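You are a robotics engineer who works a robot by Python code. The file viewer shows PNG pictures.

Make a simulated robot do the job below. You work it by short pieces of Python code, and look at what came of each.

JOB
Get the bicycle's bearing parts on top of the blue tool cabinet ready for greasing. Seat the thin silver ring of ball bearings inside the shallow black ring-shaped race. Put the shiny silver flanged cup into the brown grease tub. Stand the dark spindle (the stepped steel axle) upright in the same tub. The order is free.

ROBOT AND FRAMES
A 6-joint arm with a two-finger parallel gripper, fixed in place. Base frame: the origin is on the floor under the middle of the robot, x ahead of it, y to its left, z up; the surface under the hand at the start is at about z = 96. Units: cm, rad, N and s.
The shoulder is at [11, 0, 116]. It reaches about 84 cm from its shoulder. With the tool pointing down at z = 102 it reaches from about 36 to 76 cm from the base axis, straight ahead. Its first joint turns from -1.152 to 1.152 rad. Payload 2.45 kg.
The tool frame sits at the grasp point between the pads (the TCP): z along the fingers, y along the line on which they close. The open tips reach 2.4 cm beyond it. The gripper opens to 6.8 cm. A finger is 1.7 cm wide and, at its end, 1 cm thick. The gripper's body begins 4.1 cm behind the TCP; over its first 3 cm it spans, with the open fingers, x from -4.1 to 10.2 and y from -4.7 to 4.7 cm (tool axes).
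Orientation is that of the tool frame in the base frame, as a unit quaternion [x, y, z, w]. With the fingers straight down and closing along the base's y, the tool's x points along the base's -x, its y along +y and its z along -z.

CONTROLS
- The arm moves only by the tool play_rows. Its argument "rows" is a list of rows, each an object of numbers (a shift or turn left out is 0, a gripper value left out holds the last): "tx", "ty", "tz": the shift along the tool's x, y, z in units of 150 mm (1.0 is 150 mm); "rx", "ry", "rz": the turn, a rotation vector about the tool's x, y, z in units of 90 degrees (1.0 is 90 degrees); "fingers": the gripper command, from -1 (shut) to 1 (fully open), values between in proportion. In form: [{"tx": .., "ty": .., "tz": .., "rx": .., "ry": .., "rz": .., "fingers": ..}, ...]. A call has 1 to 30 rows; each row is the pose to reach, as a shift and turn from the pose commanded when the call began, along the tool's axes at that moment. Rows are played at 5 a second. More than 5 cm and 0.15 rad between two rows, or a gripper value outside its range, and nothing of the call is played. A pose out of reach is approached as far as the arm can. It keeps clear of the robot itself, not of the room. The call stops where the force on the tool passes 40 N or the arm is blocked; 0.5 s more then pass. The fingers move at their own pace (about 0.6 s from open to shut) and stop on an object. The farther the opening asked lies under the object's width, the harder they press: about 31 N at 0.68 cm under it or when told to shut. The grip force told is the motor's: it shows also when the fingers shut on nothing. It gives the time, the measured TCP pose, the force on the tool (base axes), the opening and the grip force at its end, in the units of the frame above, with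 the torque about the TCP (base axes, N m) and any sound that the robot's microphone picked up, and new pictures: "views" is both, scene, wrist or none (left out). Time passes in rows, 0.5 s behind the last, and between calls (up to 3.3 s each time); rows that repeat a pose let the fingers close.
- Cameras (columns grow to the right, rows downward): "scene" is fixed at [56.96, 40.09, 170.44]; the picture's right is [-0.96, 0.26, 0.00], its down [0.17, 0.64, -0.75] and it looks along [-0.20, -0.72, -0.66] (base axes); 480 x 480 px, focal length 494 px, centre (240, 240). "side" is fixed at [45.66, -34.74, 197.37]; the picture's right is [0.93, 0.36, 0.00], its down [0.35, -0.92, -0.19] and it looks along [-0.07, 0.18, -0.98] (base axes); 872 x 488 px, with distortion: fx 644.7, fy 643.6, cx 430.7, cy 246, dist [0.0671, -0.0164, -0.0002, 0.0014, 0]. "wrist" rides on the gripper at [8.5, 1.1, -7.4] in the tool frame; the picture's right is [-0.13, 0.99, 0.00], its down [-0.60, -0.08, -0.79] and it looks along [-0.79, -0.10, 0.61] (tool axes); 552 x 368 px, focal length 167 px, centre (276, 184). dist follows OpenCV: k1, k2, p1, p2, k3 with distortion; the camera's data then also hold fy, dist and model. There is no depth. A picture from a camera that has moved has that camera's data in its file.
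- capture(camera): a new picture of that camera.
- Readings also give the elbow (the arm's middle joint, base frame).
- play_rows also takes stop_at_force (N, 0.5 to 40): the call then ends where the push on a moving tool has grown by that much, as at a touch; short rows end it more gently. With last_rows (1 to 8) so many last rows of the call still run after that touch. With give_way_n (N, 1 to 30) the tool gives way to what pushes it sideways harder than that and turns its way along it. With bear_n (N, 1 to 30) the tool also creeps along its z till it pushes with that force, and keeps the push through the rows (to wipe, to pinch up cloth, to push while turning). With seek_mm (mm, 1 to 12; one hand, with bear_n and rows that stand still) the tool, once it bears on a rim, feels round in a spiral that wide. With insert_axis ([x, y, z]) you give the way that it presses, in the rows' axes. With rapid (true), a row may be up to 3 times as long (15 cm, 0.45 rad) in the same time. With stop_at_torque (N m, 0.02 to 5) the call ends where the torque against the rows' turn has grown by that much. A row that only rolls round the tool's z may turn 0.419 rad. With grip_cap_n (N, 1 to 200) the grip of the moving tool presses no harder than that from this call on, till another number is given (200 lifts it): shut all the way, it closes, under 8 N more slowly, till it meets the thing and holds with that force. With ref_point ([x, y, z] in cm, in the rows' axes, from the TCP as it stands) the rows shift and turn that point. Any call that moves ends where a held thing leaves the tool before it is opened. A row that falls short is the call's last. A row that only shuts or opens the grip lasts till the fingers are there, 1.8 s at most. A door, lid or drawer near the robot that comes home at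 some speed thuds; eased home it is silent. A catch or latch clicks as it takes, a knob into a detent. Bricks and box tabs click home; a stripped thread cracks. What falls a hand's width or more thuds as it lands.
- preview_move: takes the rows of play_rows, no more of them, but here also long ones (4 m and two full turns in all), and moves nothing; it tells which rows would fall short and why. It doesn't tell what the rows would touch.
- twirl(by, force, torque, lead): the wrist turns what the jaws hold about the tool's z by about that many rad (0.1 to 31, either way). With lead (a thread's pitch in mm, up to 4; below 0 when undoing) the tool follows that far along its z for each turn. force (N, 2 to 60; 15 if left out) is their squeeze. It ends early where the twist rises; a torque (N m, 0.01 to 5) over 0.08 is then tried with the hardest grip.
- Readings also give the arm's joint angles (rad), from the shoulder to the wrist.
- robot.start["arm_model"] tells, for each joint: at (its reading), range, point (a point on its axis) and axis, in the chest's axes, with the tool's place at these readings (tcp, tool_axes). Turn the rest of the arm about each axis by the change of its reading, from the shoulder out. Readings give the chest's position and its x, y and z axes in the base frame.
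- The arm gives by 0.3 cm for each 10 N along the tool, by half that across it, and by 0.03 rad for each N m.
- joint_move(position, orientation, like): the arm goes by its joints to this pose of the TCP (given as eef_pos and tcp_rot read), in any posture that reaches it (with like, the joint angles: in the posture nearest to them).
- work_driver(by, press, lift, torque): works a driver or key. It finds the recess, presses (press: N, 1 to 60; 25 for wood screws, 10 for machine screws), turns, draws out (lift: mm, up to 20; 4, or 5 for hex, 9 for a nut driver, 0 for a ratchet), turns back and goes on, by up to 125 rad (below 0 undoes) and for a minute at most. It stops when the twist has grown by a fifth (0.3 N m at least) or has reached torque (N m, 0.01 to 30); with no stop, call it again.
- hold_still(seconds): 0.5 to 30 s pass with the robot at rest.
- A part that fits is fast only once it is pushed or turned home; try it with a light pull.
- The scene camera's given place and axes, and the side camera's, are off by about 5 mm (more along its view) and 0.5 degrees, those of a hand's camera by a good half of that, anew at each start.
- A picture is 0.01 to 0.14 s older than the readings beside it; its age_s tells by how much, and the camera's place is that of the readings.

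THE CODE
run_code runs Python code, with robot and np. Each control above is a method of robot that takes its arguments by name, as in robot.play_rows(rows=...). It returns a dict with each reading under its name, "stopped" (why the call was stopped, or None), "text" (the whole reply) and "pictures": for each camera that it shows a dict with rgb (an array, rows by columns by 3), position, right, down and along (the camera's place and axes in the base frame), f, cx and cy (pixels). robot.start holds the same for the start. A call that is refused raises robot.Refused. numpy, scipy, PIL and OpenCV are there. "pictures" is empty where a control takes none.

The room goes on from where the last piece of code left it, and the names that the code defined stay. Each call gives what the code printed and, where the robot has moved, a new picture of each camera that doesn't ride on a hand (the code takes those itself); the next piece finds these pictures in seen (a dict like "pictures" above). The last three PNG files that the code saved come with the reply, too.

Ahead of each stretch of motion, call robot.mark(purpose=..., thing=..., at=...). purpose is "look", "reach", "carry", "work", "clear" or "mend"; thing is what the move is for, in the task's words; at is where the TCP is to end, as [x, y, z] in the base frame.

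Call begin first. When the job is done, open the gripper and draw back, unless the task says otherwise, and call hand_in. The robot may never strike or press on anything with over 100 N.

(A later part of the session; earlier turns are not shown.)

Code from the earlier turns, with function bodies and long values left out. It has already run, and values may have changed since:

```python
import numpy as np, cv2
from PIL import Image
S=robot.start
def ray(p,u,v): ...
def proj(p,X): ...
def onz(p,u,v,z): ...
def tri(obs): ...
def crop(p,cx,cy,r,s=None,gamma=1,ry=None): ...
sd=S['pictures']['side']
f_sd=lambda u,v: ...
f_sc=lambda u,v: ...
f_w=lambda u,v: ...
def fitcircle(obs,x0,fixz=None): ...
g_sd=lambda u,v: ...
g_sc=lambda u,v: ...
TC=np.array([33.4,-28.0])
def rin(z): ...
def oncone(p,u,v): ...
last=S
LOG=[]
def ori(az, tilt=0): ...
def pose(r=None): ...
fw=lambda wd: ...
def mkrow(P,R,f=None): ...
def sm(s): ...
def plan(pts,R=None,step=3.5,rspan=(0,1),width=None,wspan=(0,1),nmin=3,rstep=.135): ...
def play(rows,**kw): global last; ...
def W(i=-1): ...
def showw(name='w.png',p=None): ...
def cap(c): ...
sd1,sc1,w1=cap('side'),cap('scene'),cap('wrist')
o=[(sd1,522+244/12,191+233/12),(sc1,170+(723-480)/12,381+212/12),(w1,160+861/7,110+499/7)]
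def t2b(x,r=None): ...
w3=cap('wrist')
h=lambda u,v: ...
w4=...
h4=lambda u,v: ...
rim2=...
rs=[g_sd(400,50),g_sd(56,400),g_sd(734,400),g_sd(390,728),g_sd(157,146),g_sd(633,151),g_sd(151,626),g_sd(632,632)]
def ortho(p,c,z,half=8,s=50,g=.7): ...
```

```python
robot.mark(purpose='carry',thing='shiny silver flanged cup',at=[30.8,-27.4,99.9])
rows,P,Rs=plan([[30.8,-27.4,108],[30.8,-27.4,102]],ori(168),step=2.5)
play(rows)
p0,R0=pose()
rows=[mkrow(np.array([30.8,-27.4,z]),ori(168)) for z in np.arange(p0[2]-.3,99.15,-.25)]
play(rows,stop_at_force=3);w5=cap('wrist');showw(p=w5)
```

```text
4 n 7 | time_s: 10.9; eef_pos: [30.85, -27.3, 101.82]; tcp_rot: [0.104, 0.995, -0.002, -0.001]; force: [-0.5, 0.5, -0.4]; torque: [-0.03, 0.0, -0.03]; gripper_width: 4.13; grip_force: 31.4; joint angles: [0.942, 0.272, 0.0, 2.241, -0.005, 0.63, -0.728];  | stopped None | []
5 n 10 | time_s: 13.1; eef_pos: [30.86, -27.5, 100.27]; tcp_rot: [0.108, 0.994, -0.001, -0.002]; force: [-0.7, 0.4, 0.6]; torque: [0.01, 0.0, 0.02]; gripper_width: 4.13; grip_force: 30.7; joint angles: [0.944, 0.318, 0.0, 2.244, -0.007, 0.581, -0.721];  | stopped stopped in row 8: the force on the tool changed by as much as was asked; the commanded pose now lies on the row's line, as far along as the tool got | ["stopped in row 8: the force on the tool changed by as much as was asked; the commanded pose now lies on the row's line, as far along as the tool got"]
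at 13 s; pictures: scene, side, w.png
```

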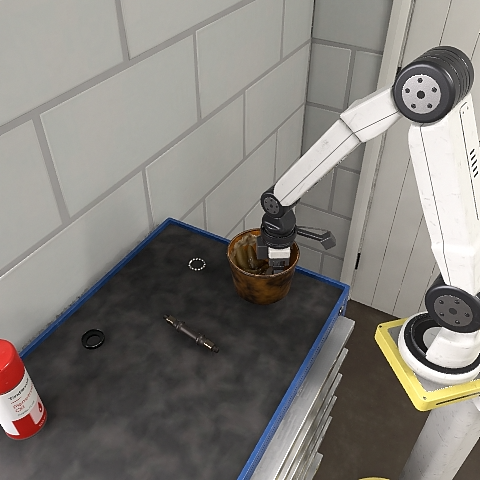

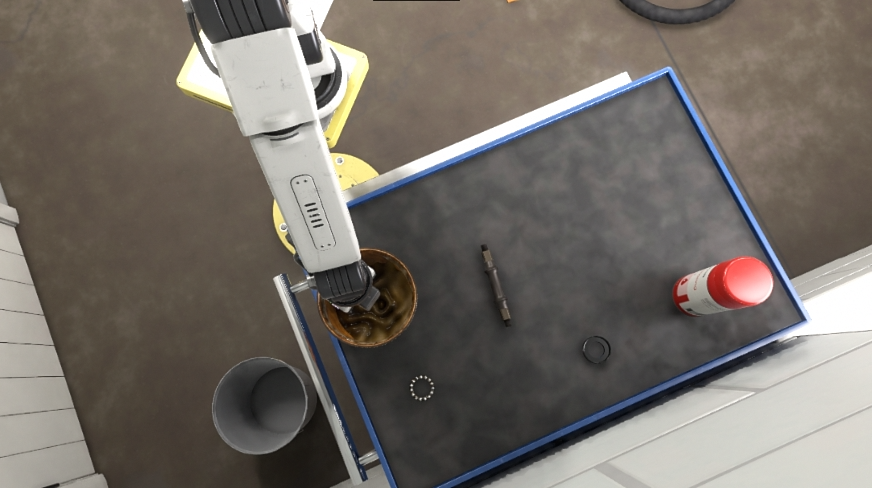

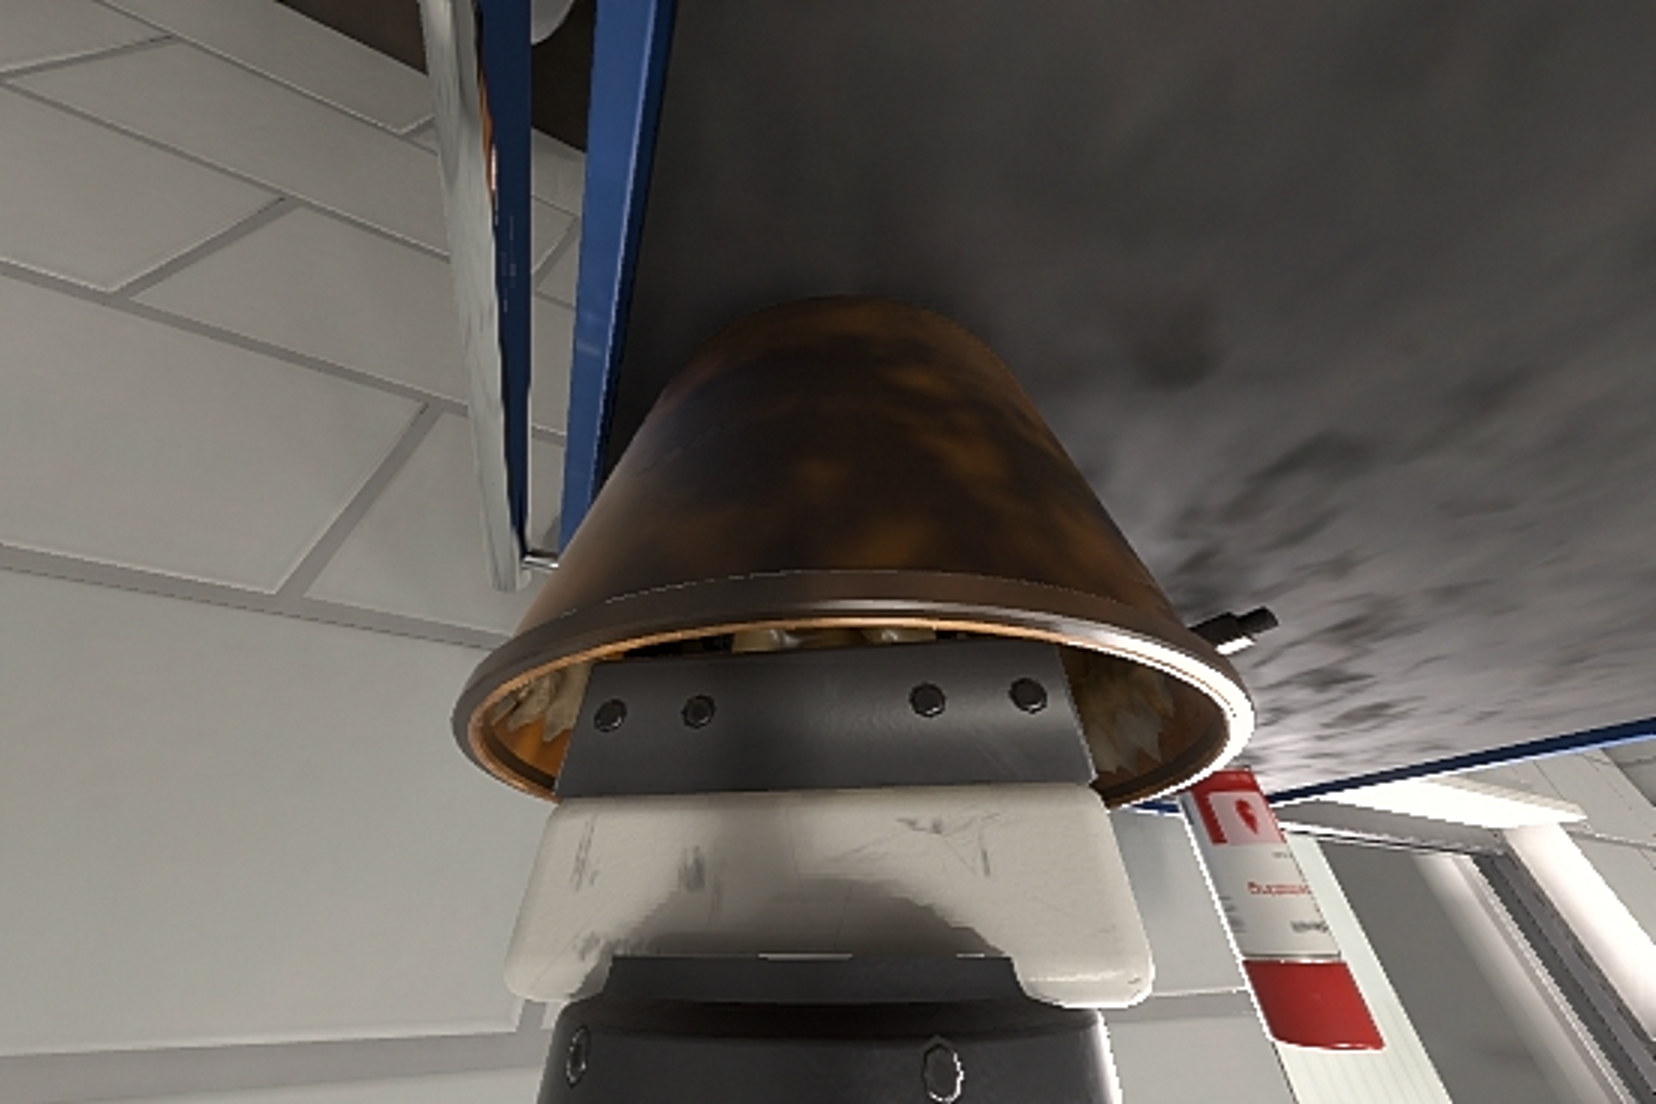

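```python
robot.mark(purpose='clear',thing='shiny silver flanged cup',at=[36,-31,110])
play([{'fingers':fw(5.1)}],views='none')
rows,P,Rs=plan([[30.9,-27.5,106],[31.2,-27.7,110],[36,-31,110]],ori(172),step=2.6,rspan=(.55,1))
print(P)
play(rows);w6=cap('wrist');showw(p=w6)
Image.fromarray(crop(w6,300,80,100,8,.7,ry=80)).save('b.png')
```

```text
6 n 1 | time_s: 13.6; eef_pos: [30.86, -27.49, 100.26]; tcp_rot: [0.108, 0.994, -0.001, -0.002]; force: [-0.1, 0.9, -0.1]; mean force: [-0.15, 0.12, -0.09]; torque: [-0.01, -0.01, 0.01]; gripper_width: 5.15; grip_force: 0.0; joint angles: [0.944, 0.318, 0.0, 2.244, -0.007, 0.581, -0.721];  | stopped None | []
[[ 30.86  -27.49  100.26 ]
 [ 30.865 -27.491 100.882]
 [ 30.885 -27.5   102.75 ]
 [ 30.932 -27.525 105.239]
 [ 31.031 -27.587 107.726]
 [ 32.28  -28.443 109.466]
 [ 34.292 -29.826 109.923]
 [ 35.573 -30.706 109.996]
 [ 36.    -31.    110.   ]]
7 n 8 | time_s: 15.7; eef_pos: [35.88, -30.82, 110.06]; tcp_rot: [0.068, 0.998, 0.002, 0.0]; force: [-0.3, -0.7, -0.7]; torque: [0.01, 0.02, -0.03]; gripper_width: 5.15; grip_force: 0.0; joint angles: [0.894, 0.246, 0.0, 1.965, 0.003, 0.932, -0.759];  | stopped None | []
at 16 s; pictures: scene, side, w.png, b.png
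```

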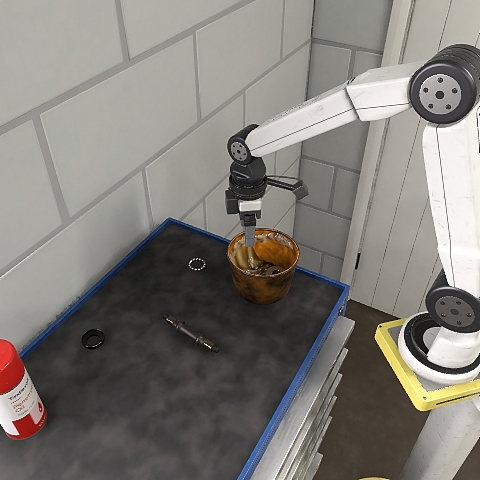

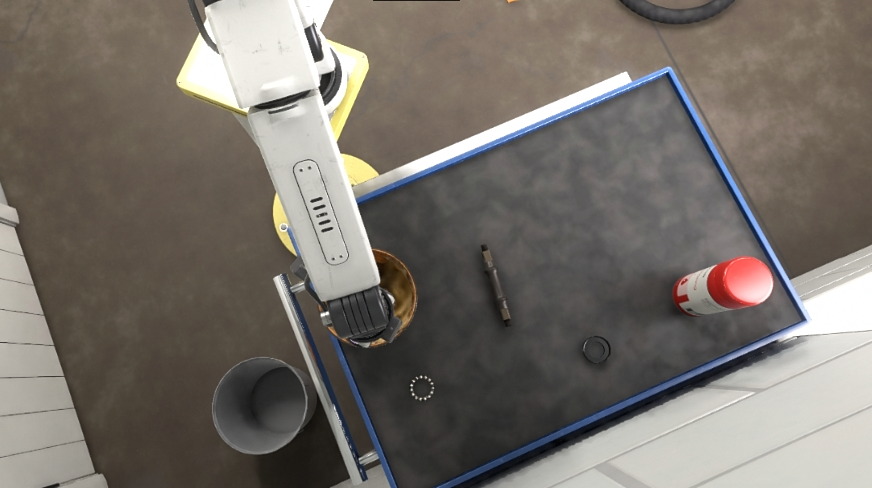

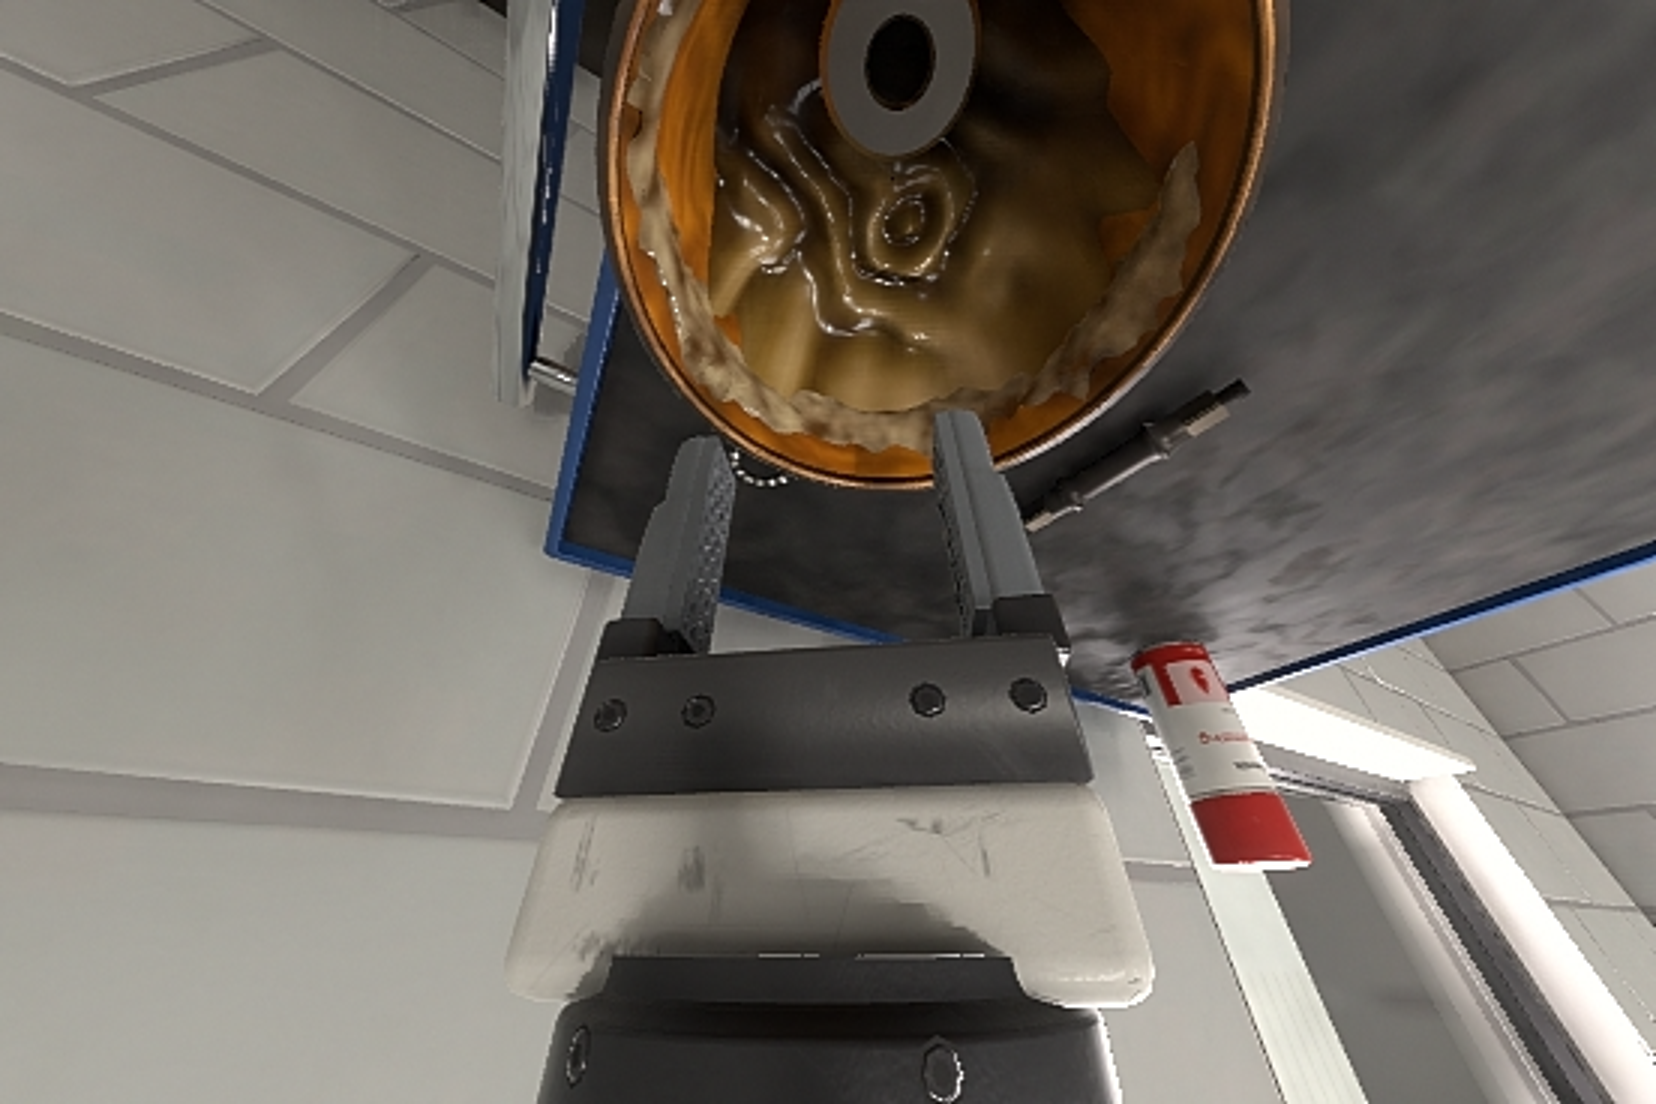

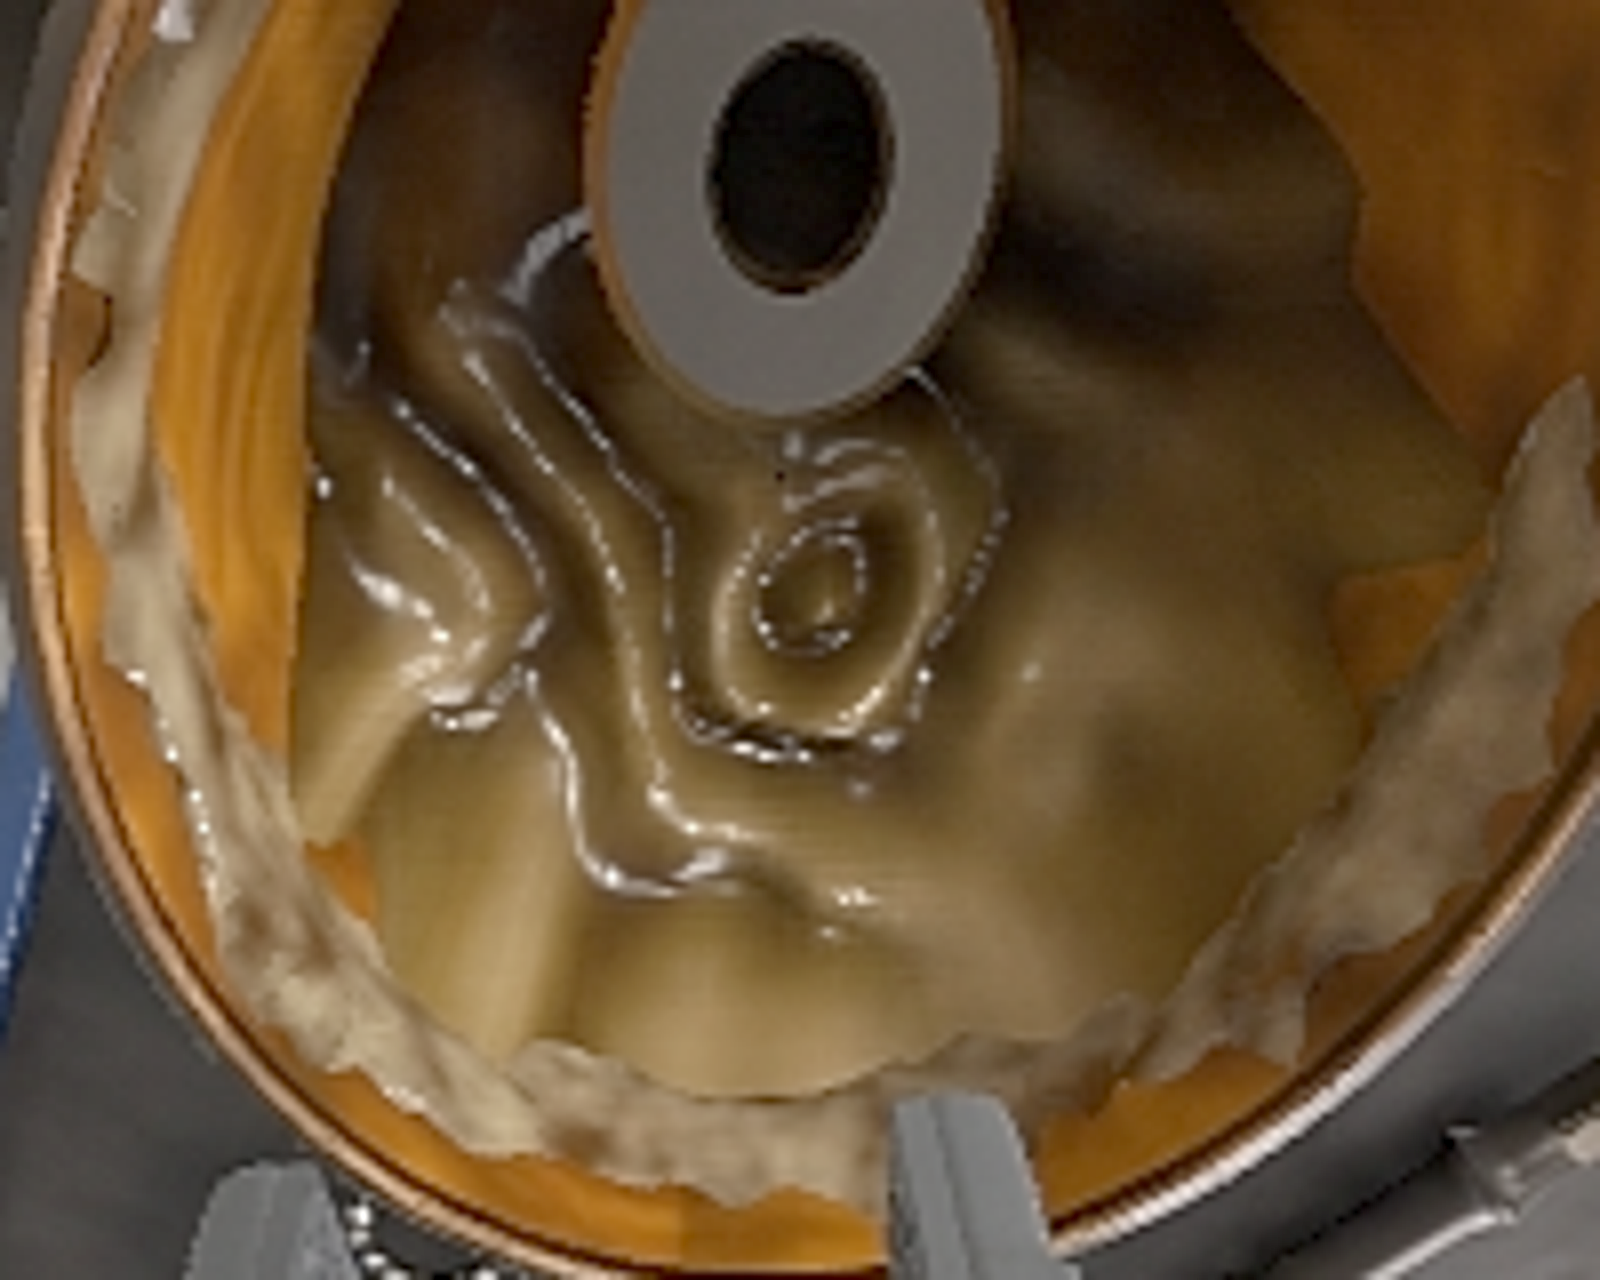

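```python
h6=lambda u,v:(w6,200+u/8,v/8)
print('bump',tri([h4(740,765),g_sd(495,433),h6(812,598)]))
print('crater',tri([h4(745,765),g_sd(492,430),h6(828,592)]))
print('cup',onz(*h6(800,170),98.9))
from scipy import ndimage as ndi
def balls(p,c,z,r=1.7,sig=.7):
    g=ndi.gaussian_filter(p['rgb'].astype(float).mean(2),sig)
    best=None
    from scipy.optimize import minimize
    def f(x):
        th=x[3]+np.arange(15)*2*np.pi/15
        q=proj(p,np.stack([x[0]+x[2]*np.cos(th),x[1]+x[2]*np.sin(th),z+0*th],1))-.5
        return -ndi.map_coordinates(g,[q[:,1],q[:,0]],order=3).mean()
    for ph in np.arange(0,24,6):
        x0=np.array([c[0],c[1],r,np.radians(ph)])
        s=minimize(f,x0,method='Nelder-Mead',options=dict(initial_simplex=np.vstack([x0,x0+np.eye(4)*.07])))
        if best is None or s.fun<best.fun:best=s
    return best.x[:3],np.degrees(best.x[3])%24,-best.fun
sd2=cap('side')
bb=balls(sd2,[45.3,-37.4],96.1);print(bb)
# closing direction = az-90 along a ball
az=min([bb[1]+90+12*k for k in range(20)],key=lambda a:abs(a-204));print(az)
robot.mark(purpose='reach',thing='thin silver ring of ball bearings',at=[45.4,-37.35,98.35])
rows,P,Rs=plan([[45.4,-37.35,111.5],[45.4,-37.35,100.2]],ori(az),step=2.8,rspan=(0,.7),width=5.4,wspan=(0,.1))
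for r in rows:r['fingers']=fw(5.5)
print(P)
play(rows);w7=cap('wrist');showw(p=w7)
Image.fromarray(crop(w7,276,140,60,12,.7,ry=45)).save('b.png')
```

```text
bump (array([ 34.918, -27.852,  98.147]), [0.06, 0.02, 0.07])
crater (array([ 34.849, -27.74 ,  98.307]), [0.06, 0.06, 0.05])
cup [ 30.746 -27.508  98.9  ]
(array([ 45.288, -37.409,   1.654]), np.float64(19.710634378702363), np.float64(154.17629130939673))
205.71063437870237
[[ 35.88  -30.82  110.06 ]
 [ 36.38  -31.163 110.128]
 [ 37.885 -32.195 110.223]
 [ 40.133 -33.737 109.962]
 [ 42.238 -35.181 108.993]
 [ 43.901 -36.322 107.162]
 [ 44.899 -37.006 104.713]
 [ 45.314 -37.291 102.228]
 [ 45.395 -37.347 100.708]
 [ 45.4   -37.35  100.2  ]]
8 n 9 | time_s: 17.9; eef_pos: [45.18, -37.56, 100.35]; tcp_rot: [-0.22, 0.976, 0.001, 0.0]; force: [0.1, 0.6, -0.3]; torque: [-0.01, 0.0, 0.01]; gripper_width: 5.55; grip_force: 0.1; joint angles: [0.829, 0.714, 0.0, 1.564, 0.0, 0.866, -1.272];  | stopped None | []
at 18 s; pictures: scene, side, w.png, b.png
```

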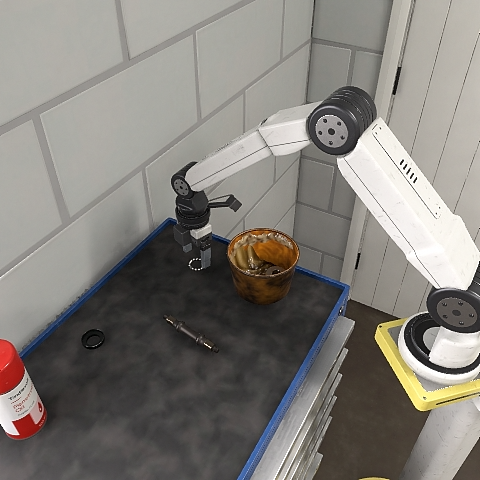

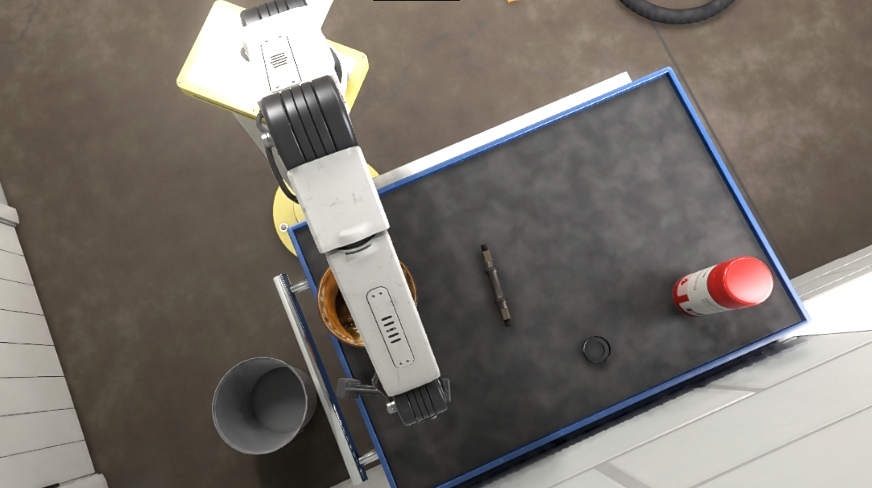

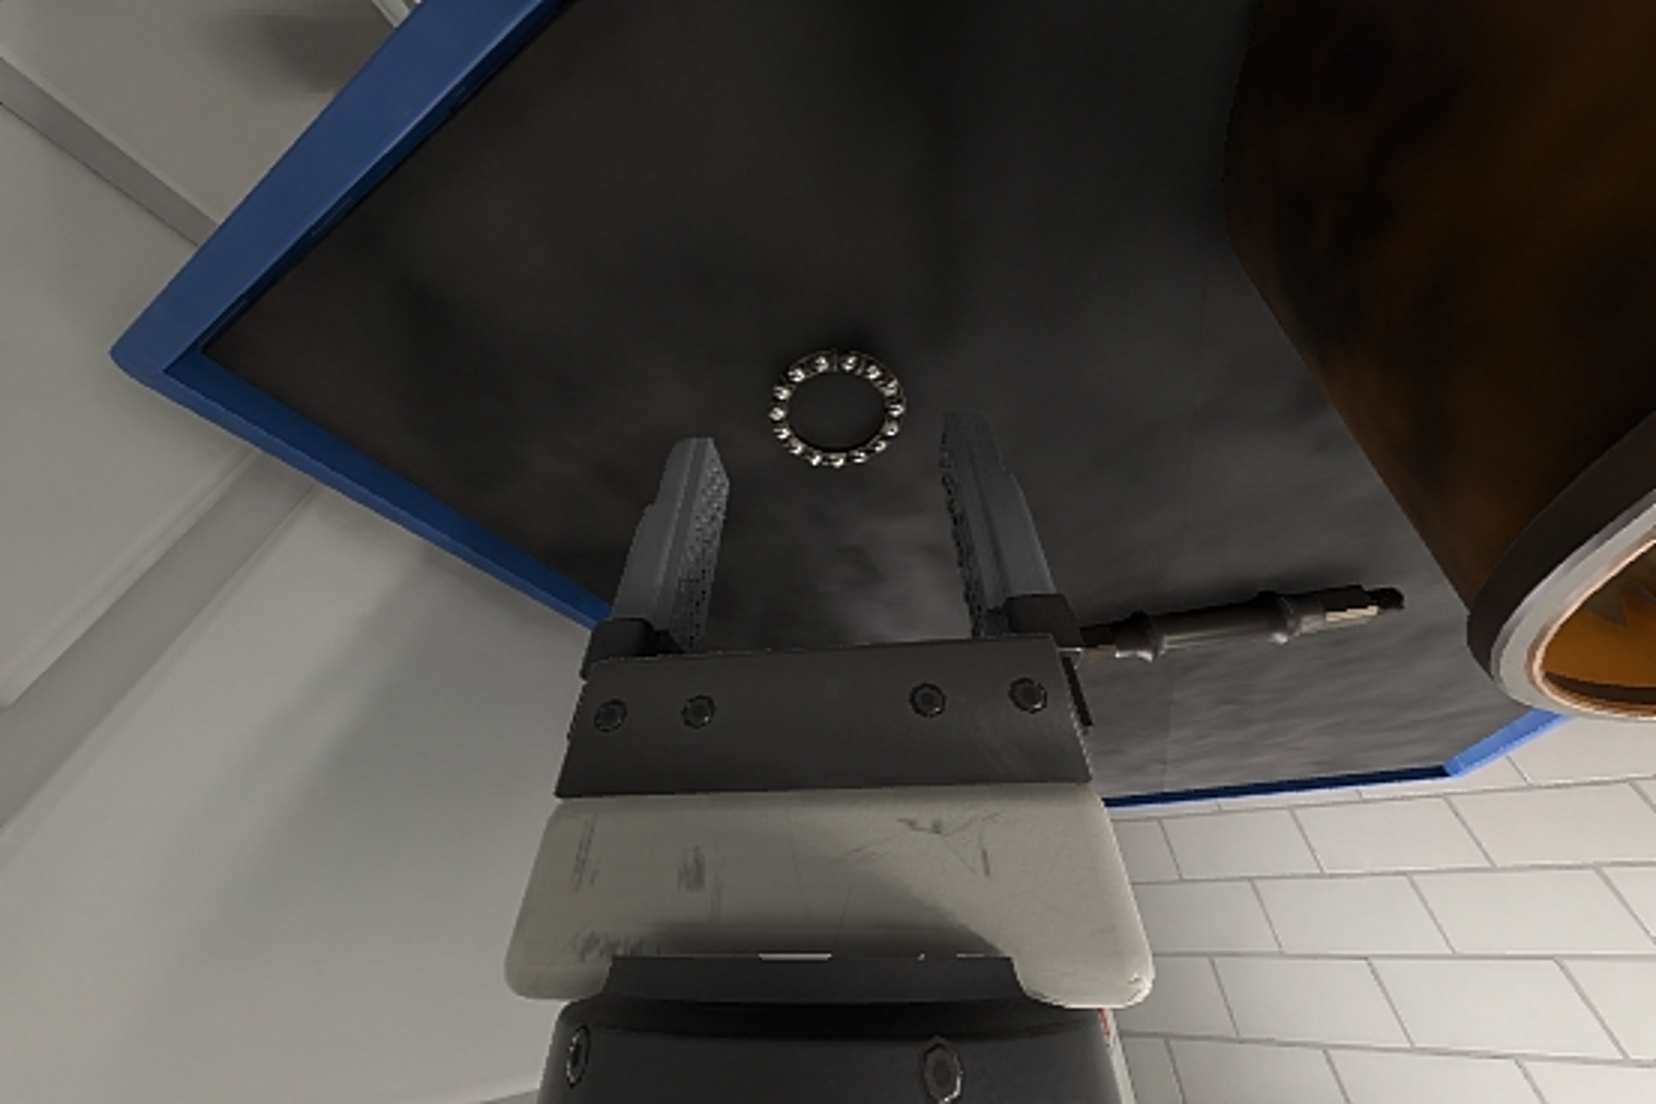

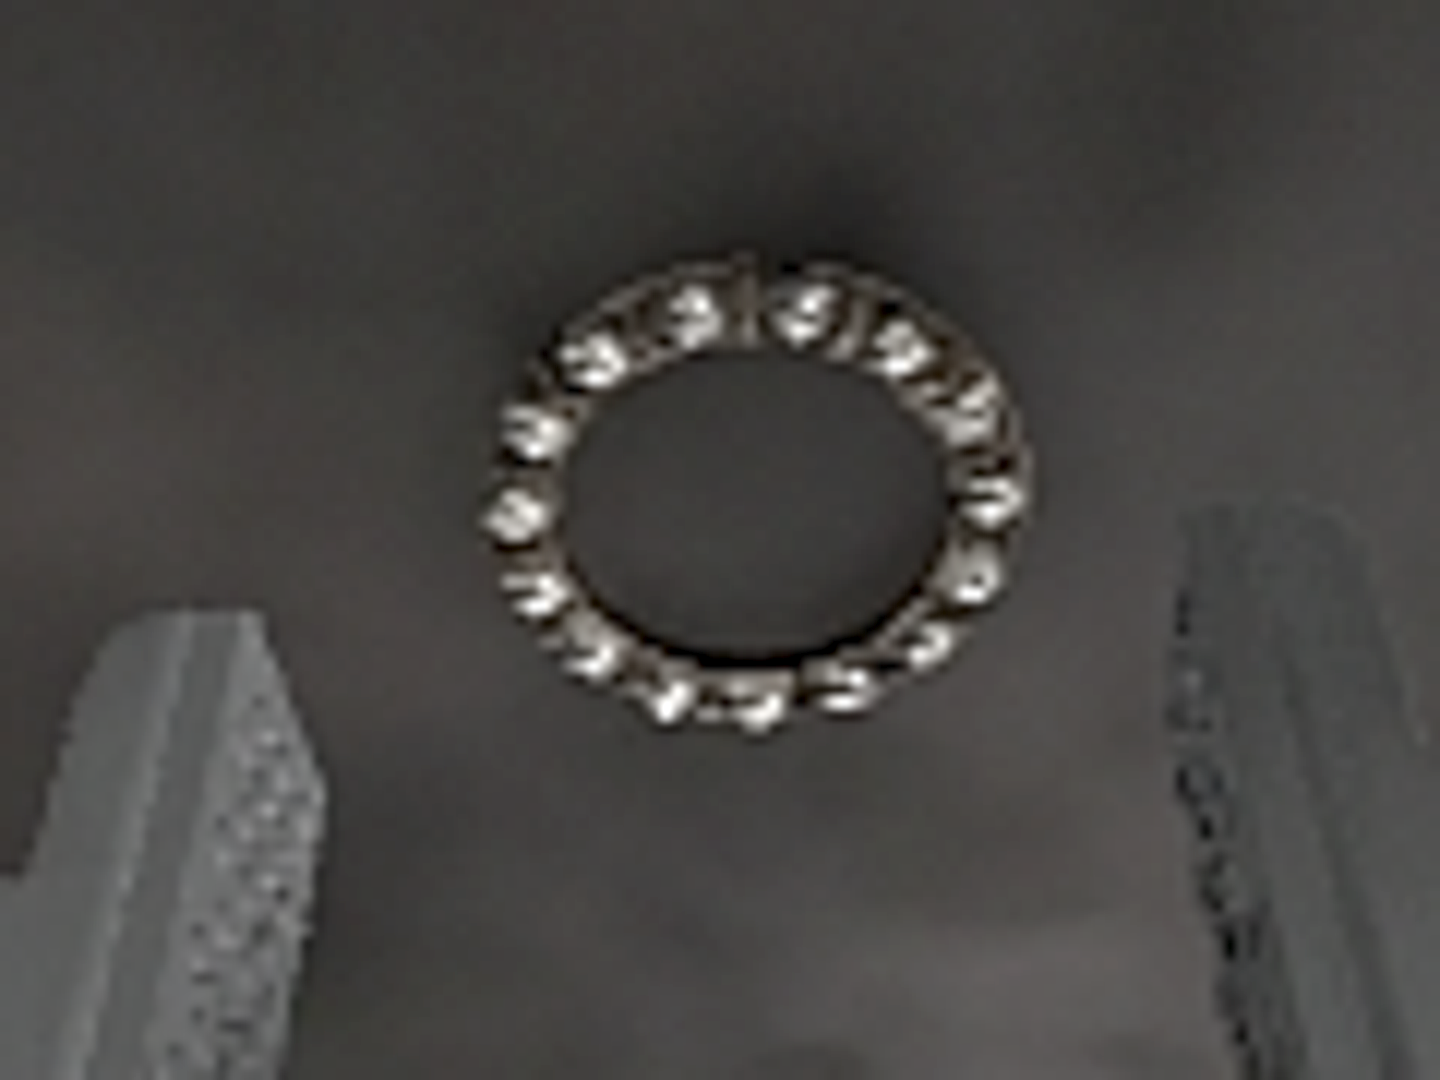

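```python
for z in (95.9,96.1,96.3,96.5): print(z,balls(w7,onz(w7,216+757/12,95+512/12,z),z))
print(W()['position'],w7['position'],cap('wrist')['position'])
# commanded pose history
cp,cR=pose(S);prev=S
for i,(t,a) in {0:([44.07,-3.6,104],175),1:([53.12,-4.7,98.75],175),3:([31,-27,113.5],170),4:([30.8,-27.4,102],168),5:([30.8,-27.4,100.2],168),7:([36,-31,110],172),8:([45.4,-37.35,100.2],az)}.items():
    p0,R0=pose(LOG[i-1] if i else S)
    cp=cp+cR.apply(R0.inv().apply(np.array(t)-p0));cR=cR*(R0.inv()*ori(a))
    if i==5: cp[2]=LOG[5]['eef_pos'][2]
    print(i,cp,pose(LOG[i])[0]-cp,(cR.inv()*pose(LOG[i])[1]).as_rotvec(),(ori(a).inv()*cR).as_rotvec())
hw=last['gripper_width']/2
tips=np.array([[.85,-hw,2.4],[-.85,-hw,2.4],[.85,hw,2.4],[-.85,hw,2.4]])
print((proj(w7,t2b(tips))-[216,95])*12)
```

```text
95.9 (array([ 45.657, -37.144,   1.664]), np.float64(20.109029287787727), np.float64(157.35640022617045))
96.1 (array([ 45.512, -37.196,   1.635]), np.float64(20.109654382443864), np.float64(157.3564075333187))
96.3 (array([ 45.367, -37.248,   1.607]), np.float64(20.10925421402787), np.float64(157.35640803496497))
96.5 (array([ 45.222, -37.301,   1.578]), np.float64(20.110006270633978), np.float64(157.35640136878786))
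[ 37.22 -40.18 107.54] [ 37.22 -40.18 107.54] [ 37.22 -40.18 107.54]
0 [ 44.07  -3.6  104.  ] [ 0.1  -0.12 -0.02] [0.004 0.002 0.001] [0. 0. 0.]
1 [53.032 -4.553 98.786] [ 0.038 -0.157 -0.056] [-0.002  0.002  0.002] [-0.004 -0.002 -0.001]
3 [ 30.958 -26.826 113.55 ] [ 0.002 -0.194  0.05 ] [-0.004 -0.004 -0.005] [ 0.002 -0.002 -0.002]
4 [ 30.747 -27.246 101.952] [ 0.103 -0.054 -0.132] [-0.    -0.002 -0.006] [0.004 0.003 0.005]
5 [ 30.693 -27.345 100.27 ] [ 0.167 -0.155  0.   ] [0.002 0.002 0.001] [0.    0.002 0.006]
7 [ 35.814 -30.867 110.016] [0.066 0.047 0.044] [-0.002  0.002 -0.002] [-0.002 -0.002 -0.001]
8 [ 45.339 -37.442 100.19 ] [-0.159 -0.118  0.16 ] [-0.005  0.     0.003] [ 0.003 -0.001  0.002]
[[ 247.681  607.66 ]
 [ 327.369  807.203]
 [1182.461  508.702]
 [1168.726  727.278]]
at 18 s; pictures: none, as the robot has not moved
```

```python
robot.mark(purpose='reach',thing='thin silver ring of ball bearings',at=[45.45,-37.22,98.3])
zs=[99.9,99.45,99.05,98.8,98.62,98.48,98.36,98.24,98.12,98.0,97.88,97.76]
p0,R0=pose()
rows=[mkrow(np.r_[p0[:2]+(np.array([45.45,-37.22])-p0[:2])*min(1,(i+1)/2),z],ori(az)) for i,z in enumerate(zs)]
play(rows,stop_at_force=2.5);w8=cap('wrist')
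Image.fromarray(crop(w8,276,150,60,12,.7,ry=45)).save('b.png')
for z in (95.9,96.1,96.3,96.5): print(z,balls(w8,[45.5-(z-96.1)*.8,-37.2-(z-96.1)*.3],z))
```

```text
9 n 12 | time_s: 20.2; eef_pos: [45.67, -37.15, 98.36]; tcp_rot: [-0.224, 0.975, -0.001, 0.003]; force: [-0.2, 0.3, -0.2]; torque: [0.05, 0.01, -0.03]; gripper_width: 5.54; grip_force: 0.2; joint angles: [0.822, 0.745, 0.0, 1.571, 0.007, 0.82, -1.279];  | stopped stopped in row 9: the force on the tool changed by as much as was asked; the commanded pose now lies on the row's line, as far along as the tool got | ["stopped in row 9: the force on the tool changed by as much as was asked; the commanded pose now lies on the row's line, as far along as the tool got"]
95.9 (array([ 45.804, -37.131,   1.679]), np.float64(20.073699963647933), np.float64(157.61615360575485))
96.1 (array([ 45.635, -37.188,   1.645]), np.float64(20.071771855448688), np.float64(157.61615052243468))
96.3 (array([ 45.466, -37.245,   1.61 ]), np.float64(20.07268860884066), np.float64(157.61615356237417))
96.5 (array([ 45.297, -37.302,   1.576]), np.float64(20.073129577774065), np.float64(157.61614396224283))
at 20 s; pictures: scene, side, b.png
```

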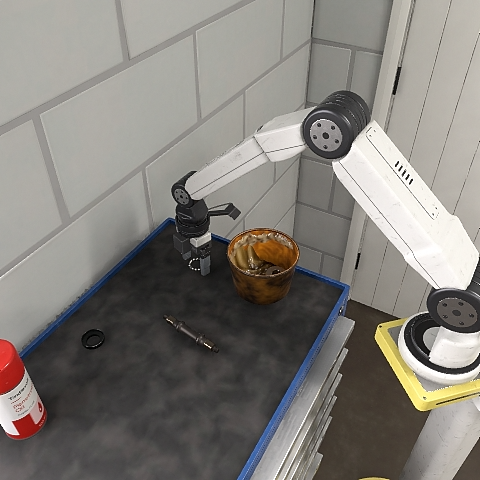

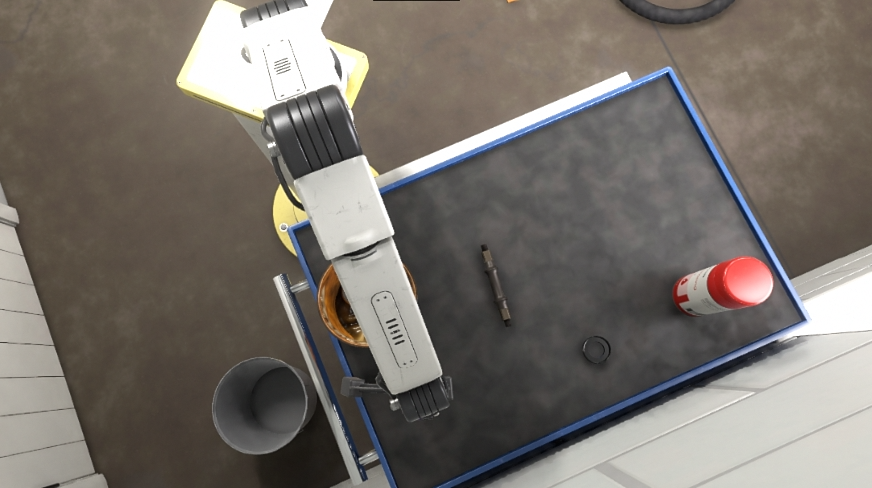

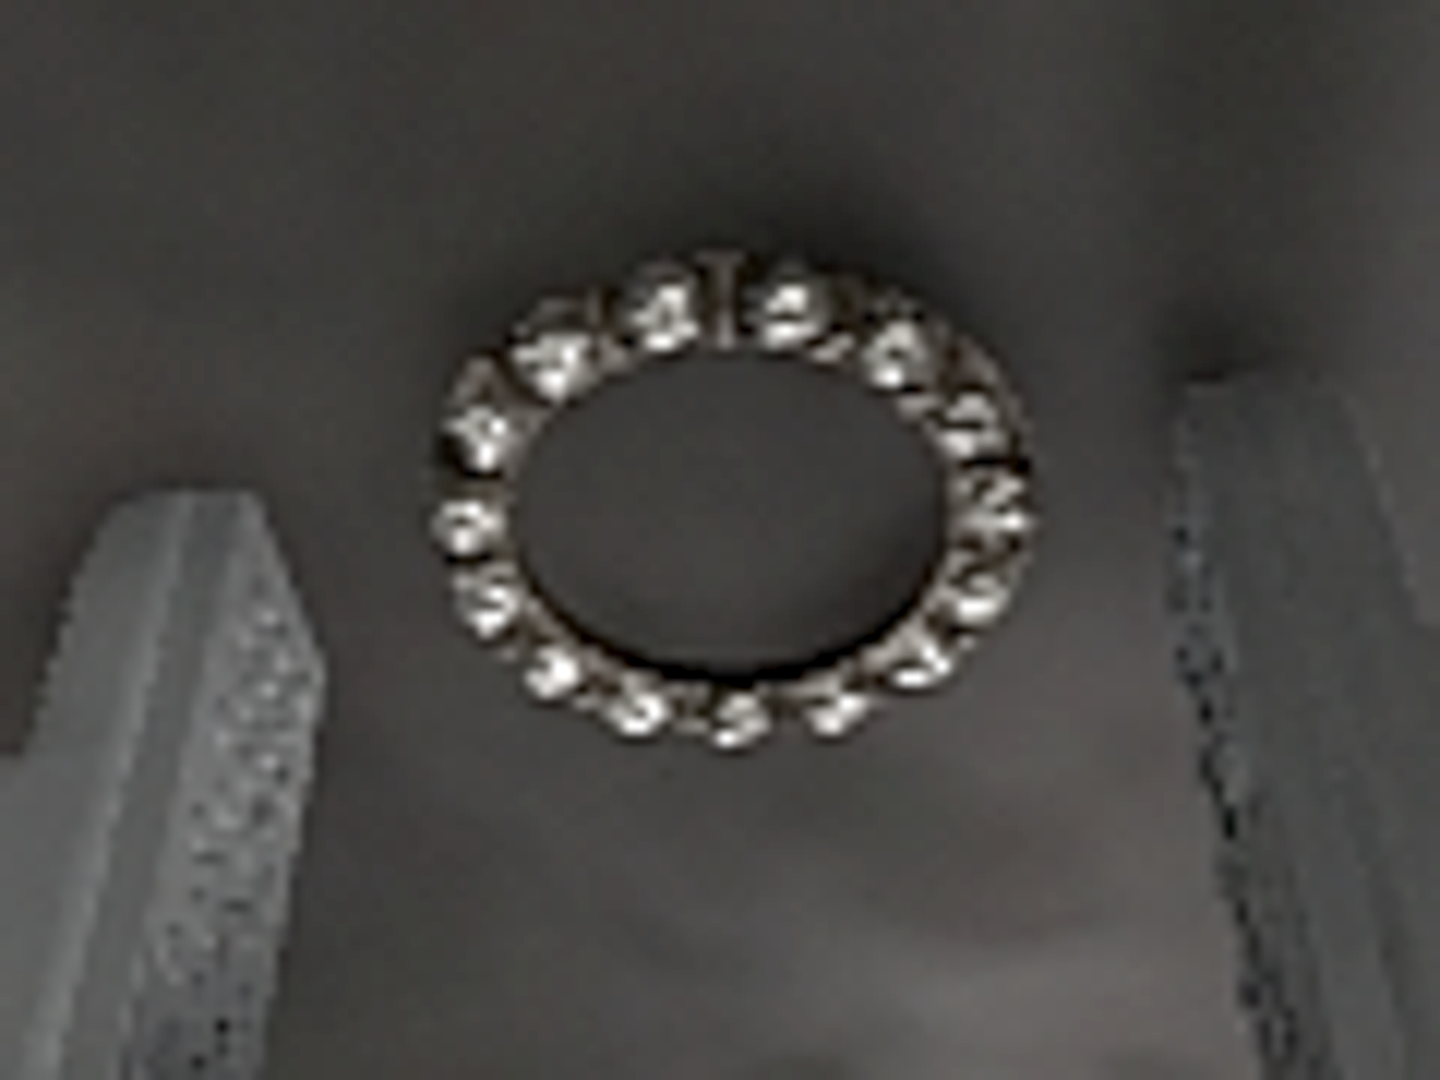

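```python
play([{'fingers':-1}],grip_cap_n=11);w9=cap('wrist');r9=last
Image.fromarray(crop(w9,276,150,60,12,.7,ry=45)).save('b.png')
for z in (96.1,96.3): print(z,balls(w9,[45.6-(z-96.1)*.8,-37.2-(z-96.1)*.3],z))
sd3,sc3=cap('side'),cap('scene')
Image.fromarray(np.hstack([crop(sd3,596,350,20,18,.6),crop(sc3,93,339,20,18,.6)])).save('a.png')
```

```text
10 n 1 | time_s: 22.1; eef_pos: [45.68, -37.15, 98.37]; tcp_rot: [-0.225, 0.974, -0.004, 0.001]; force: [0.3, 0.2, -0.3]; mean force: [0.2, -0.06, -0.05]; torque: [-0.02, -0.02, -0.01]; gripper_width: 3.65; grip_force: 8.7; joint angles: [0.82, 0.744, 0.0, 1.574, -0.002, 0.815, -1.272];  | stopped None | []
96.1 (array([ 45.621, -37.318,   1.654]), np.float64(19.91827360624723), np.float64(150.68240913422258))
96.3 (array([ 45.302, -37.337,   1.625]), np.float64(20.065395092442227), np.float64(157.65034981167395))
at 22 s; pictures: scene, side, b.png, a.png
```

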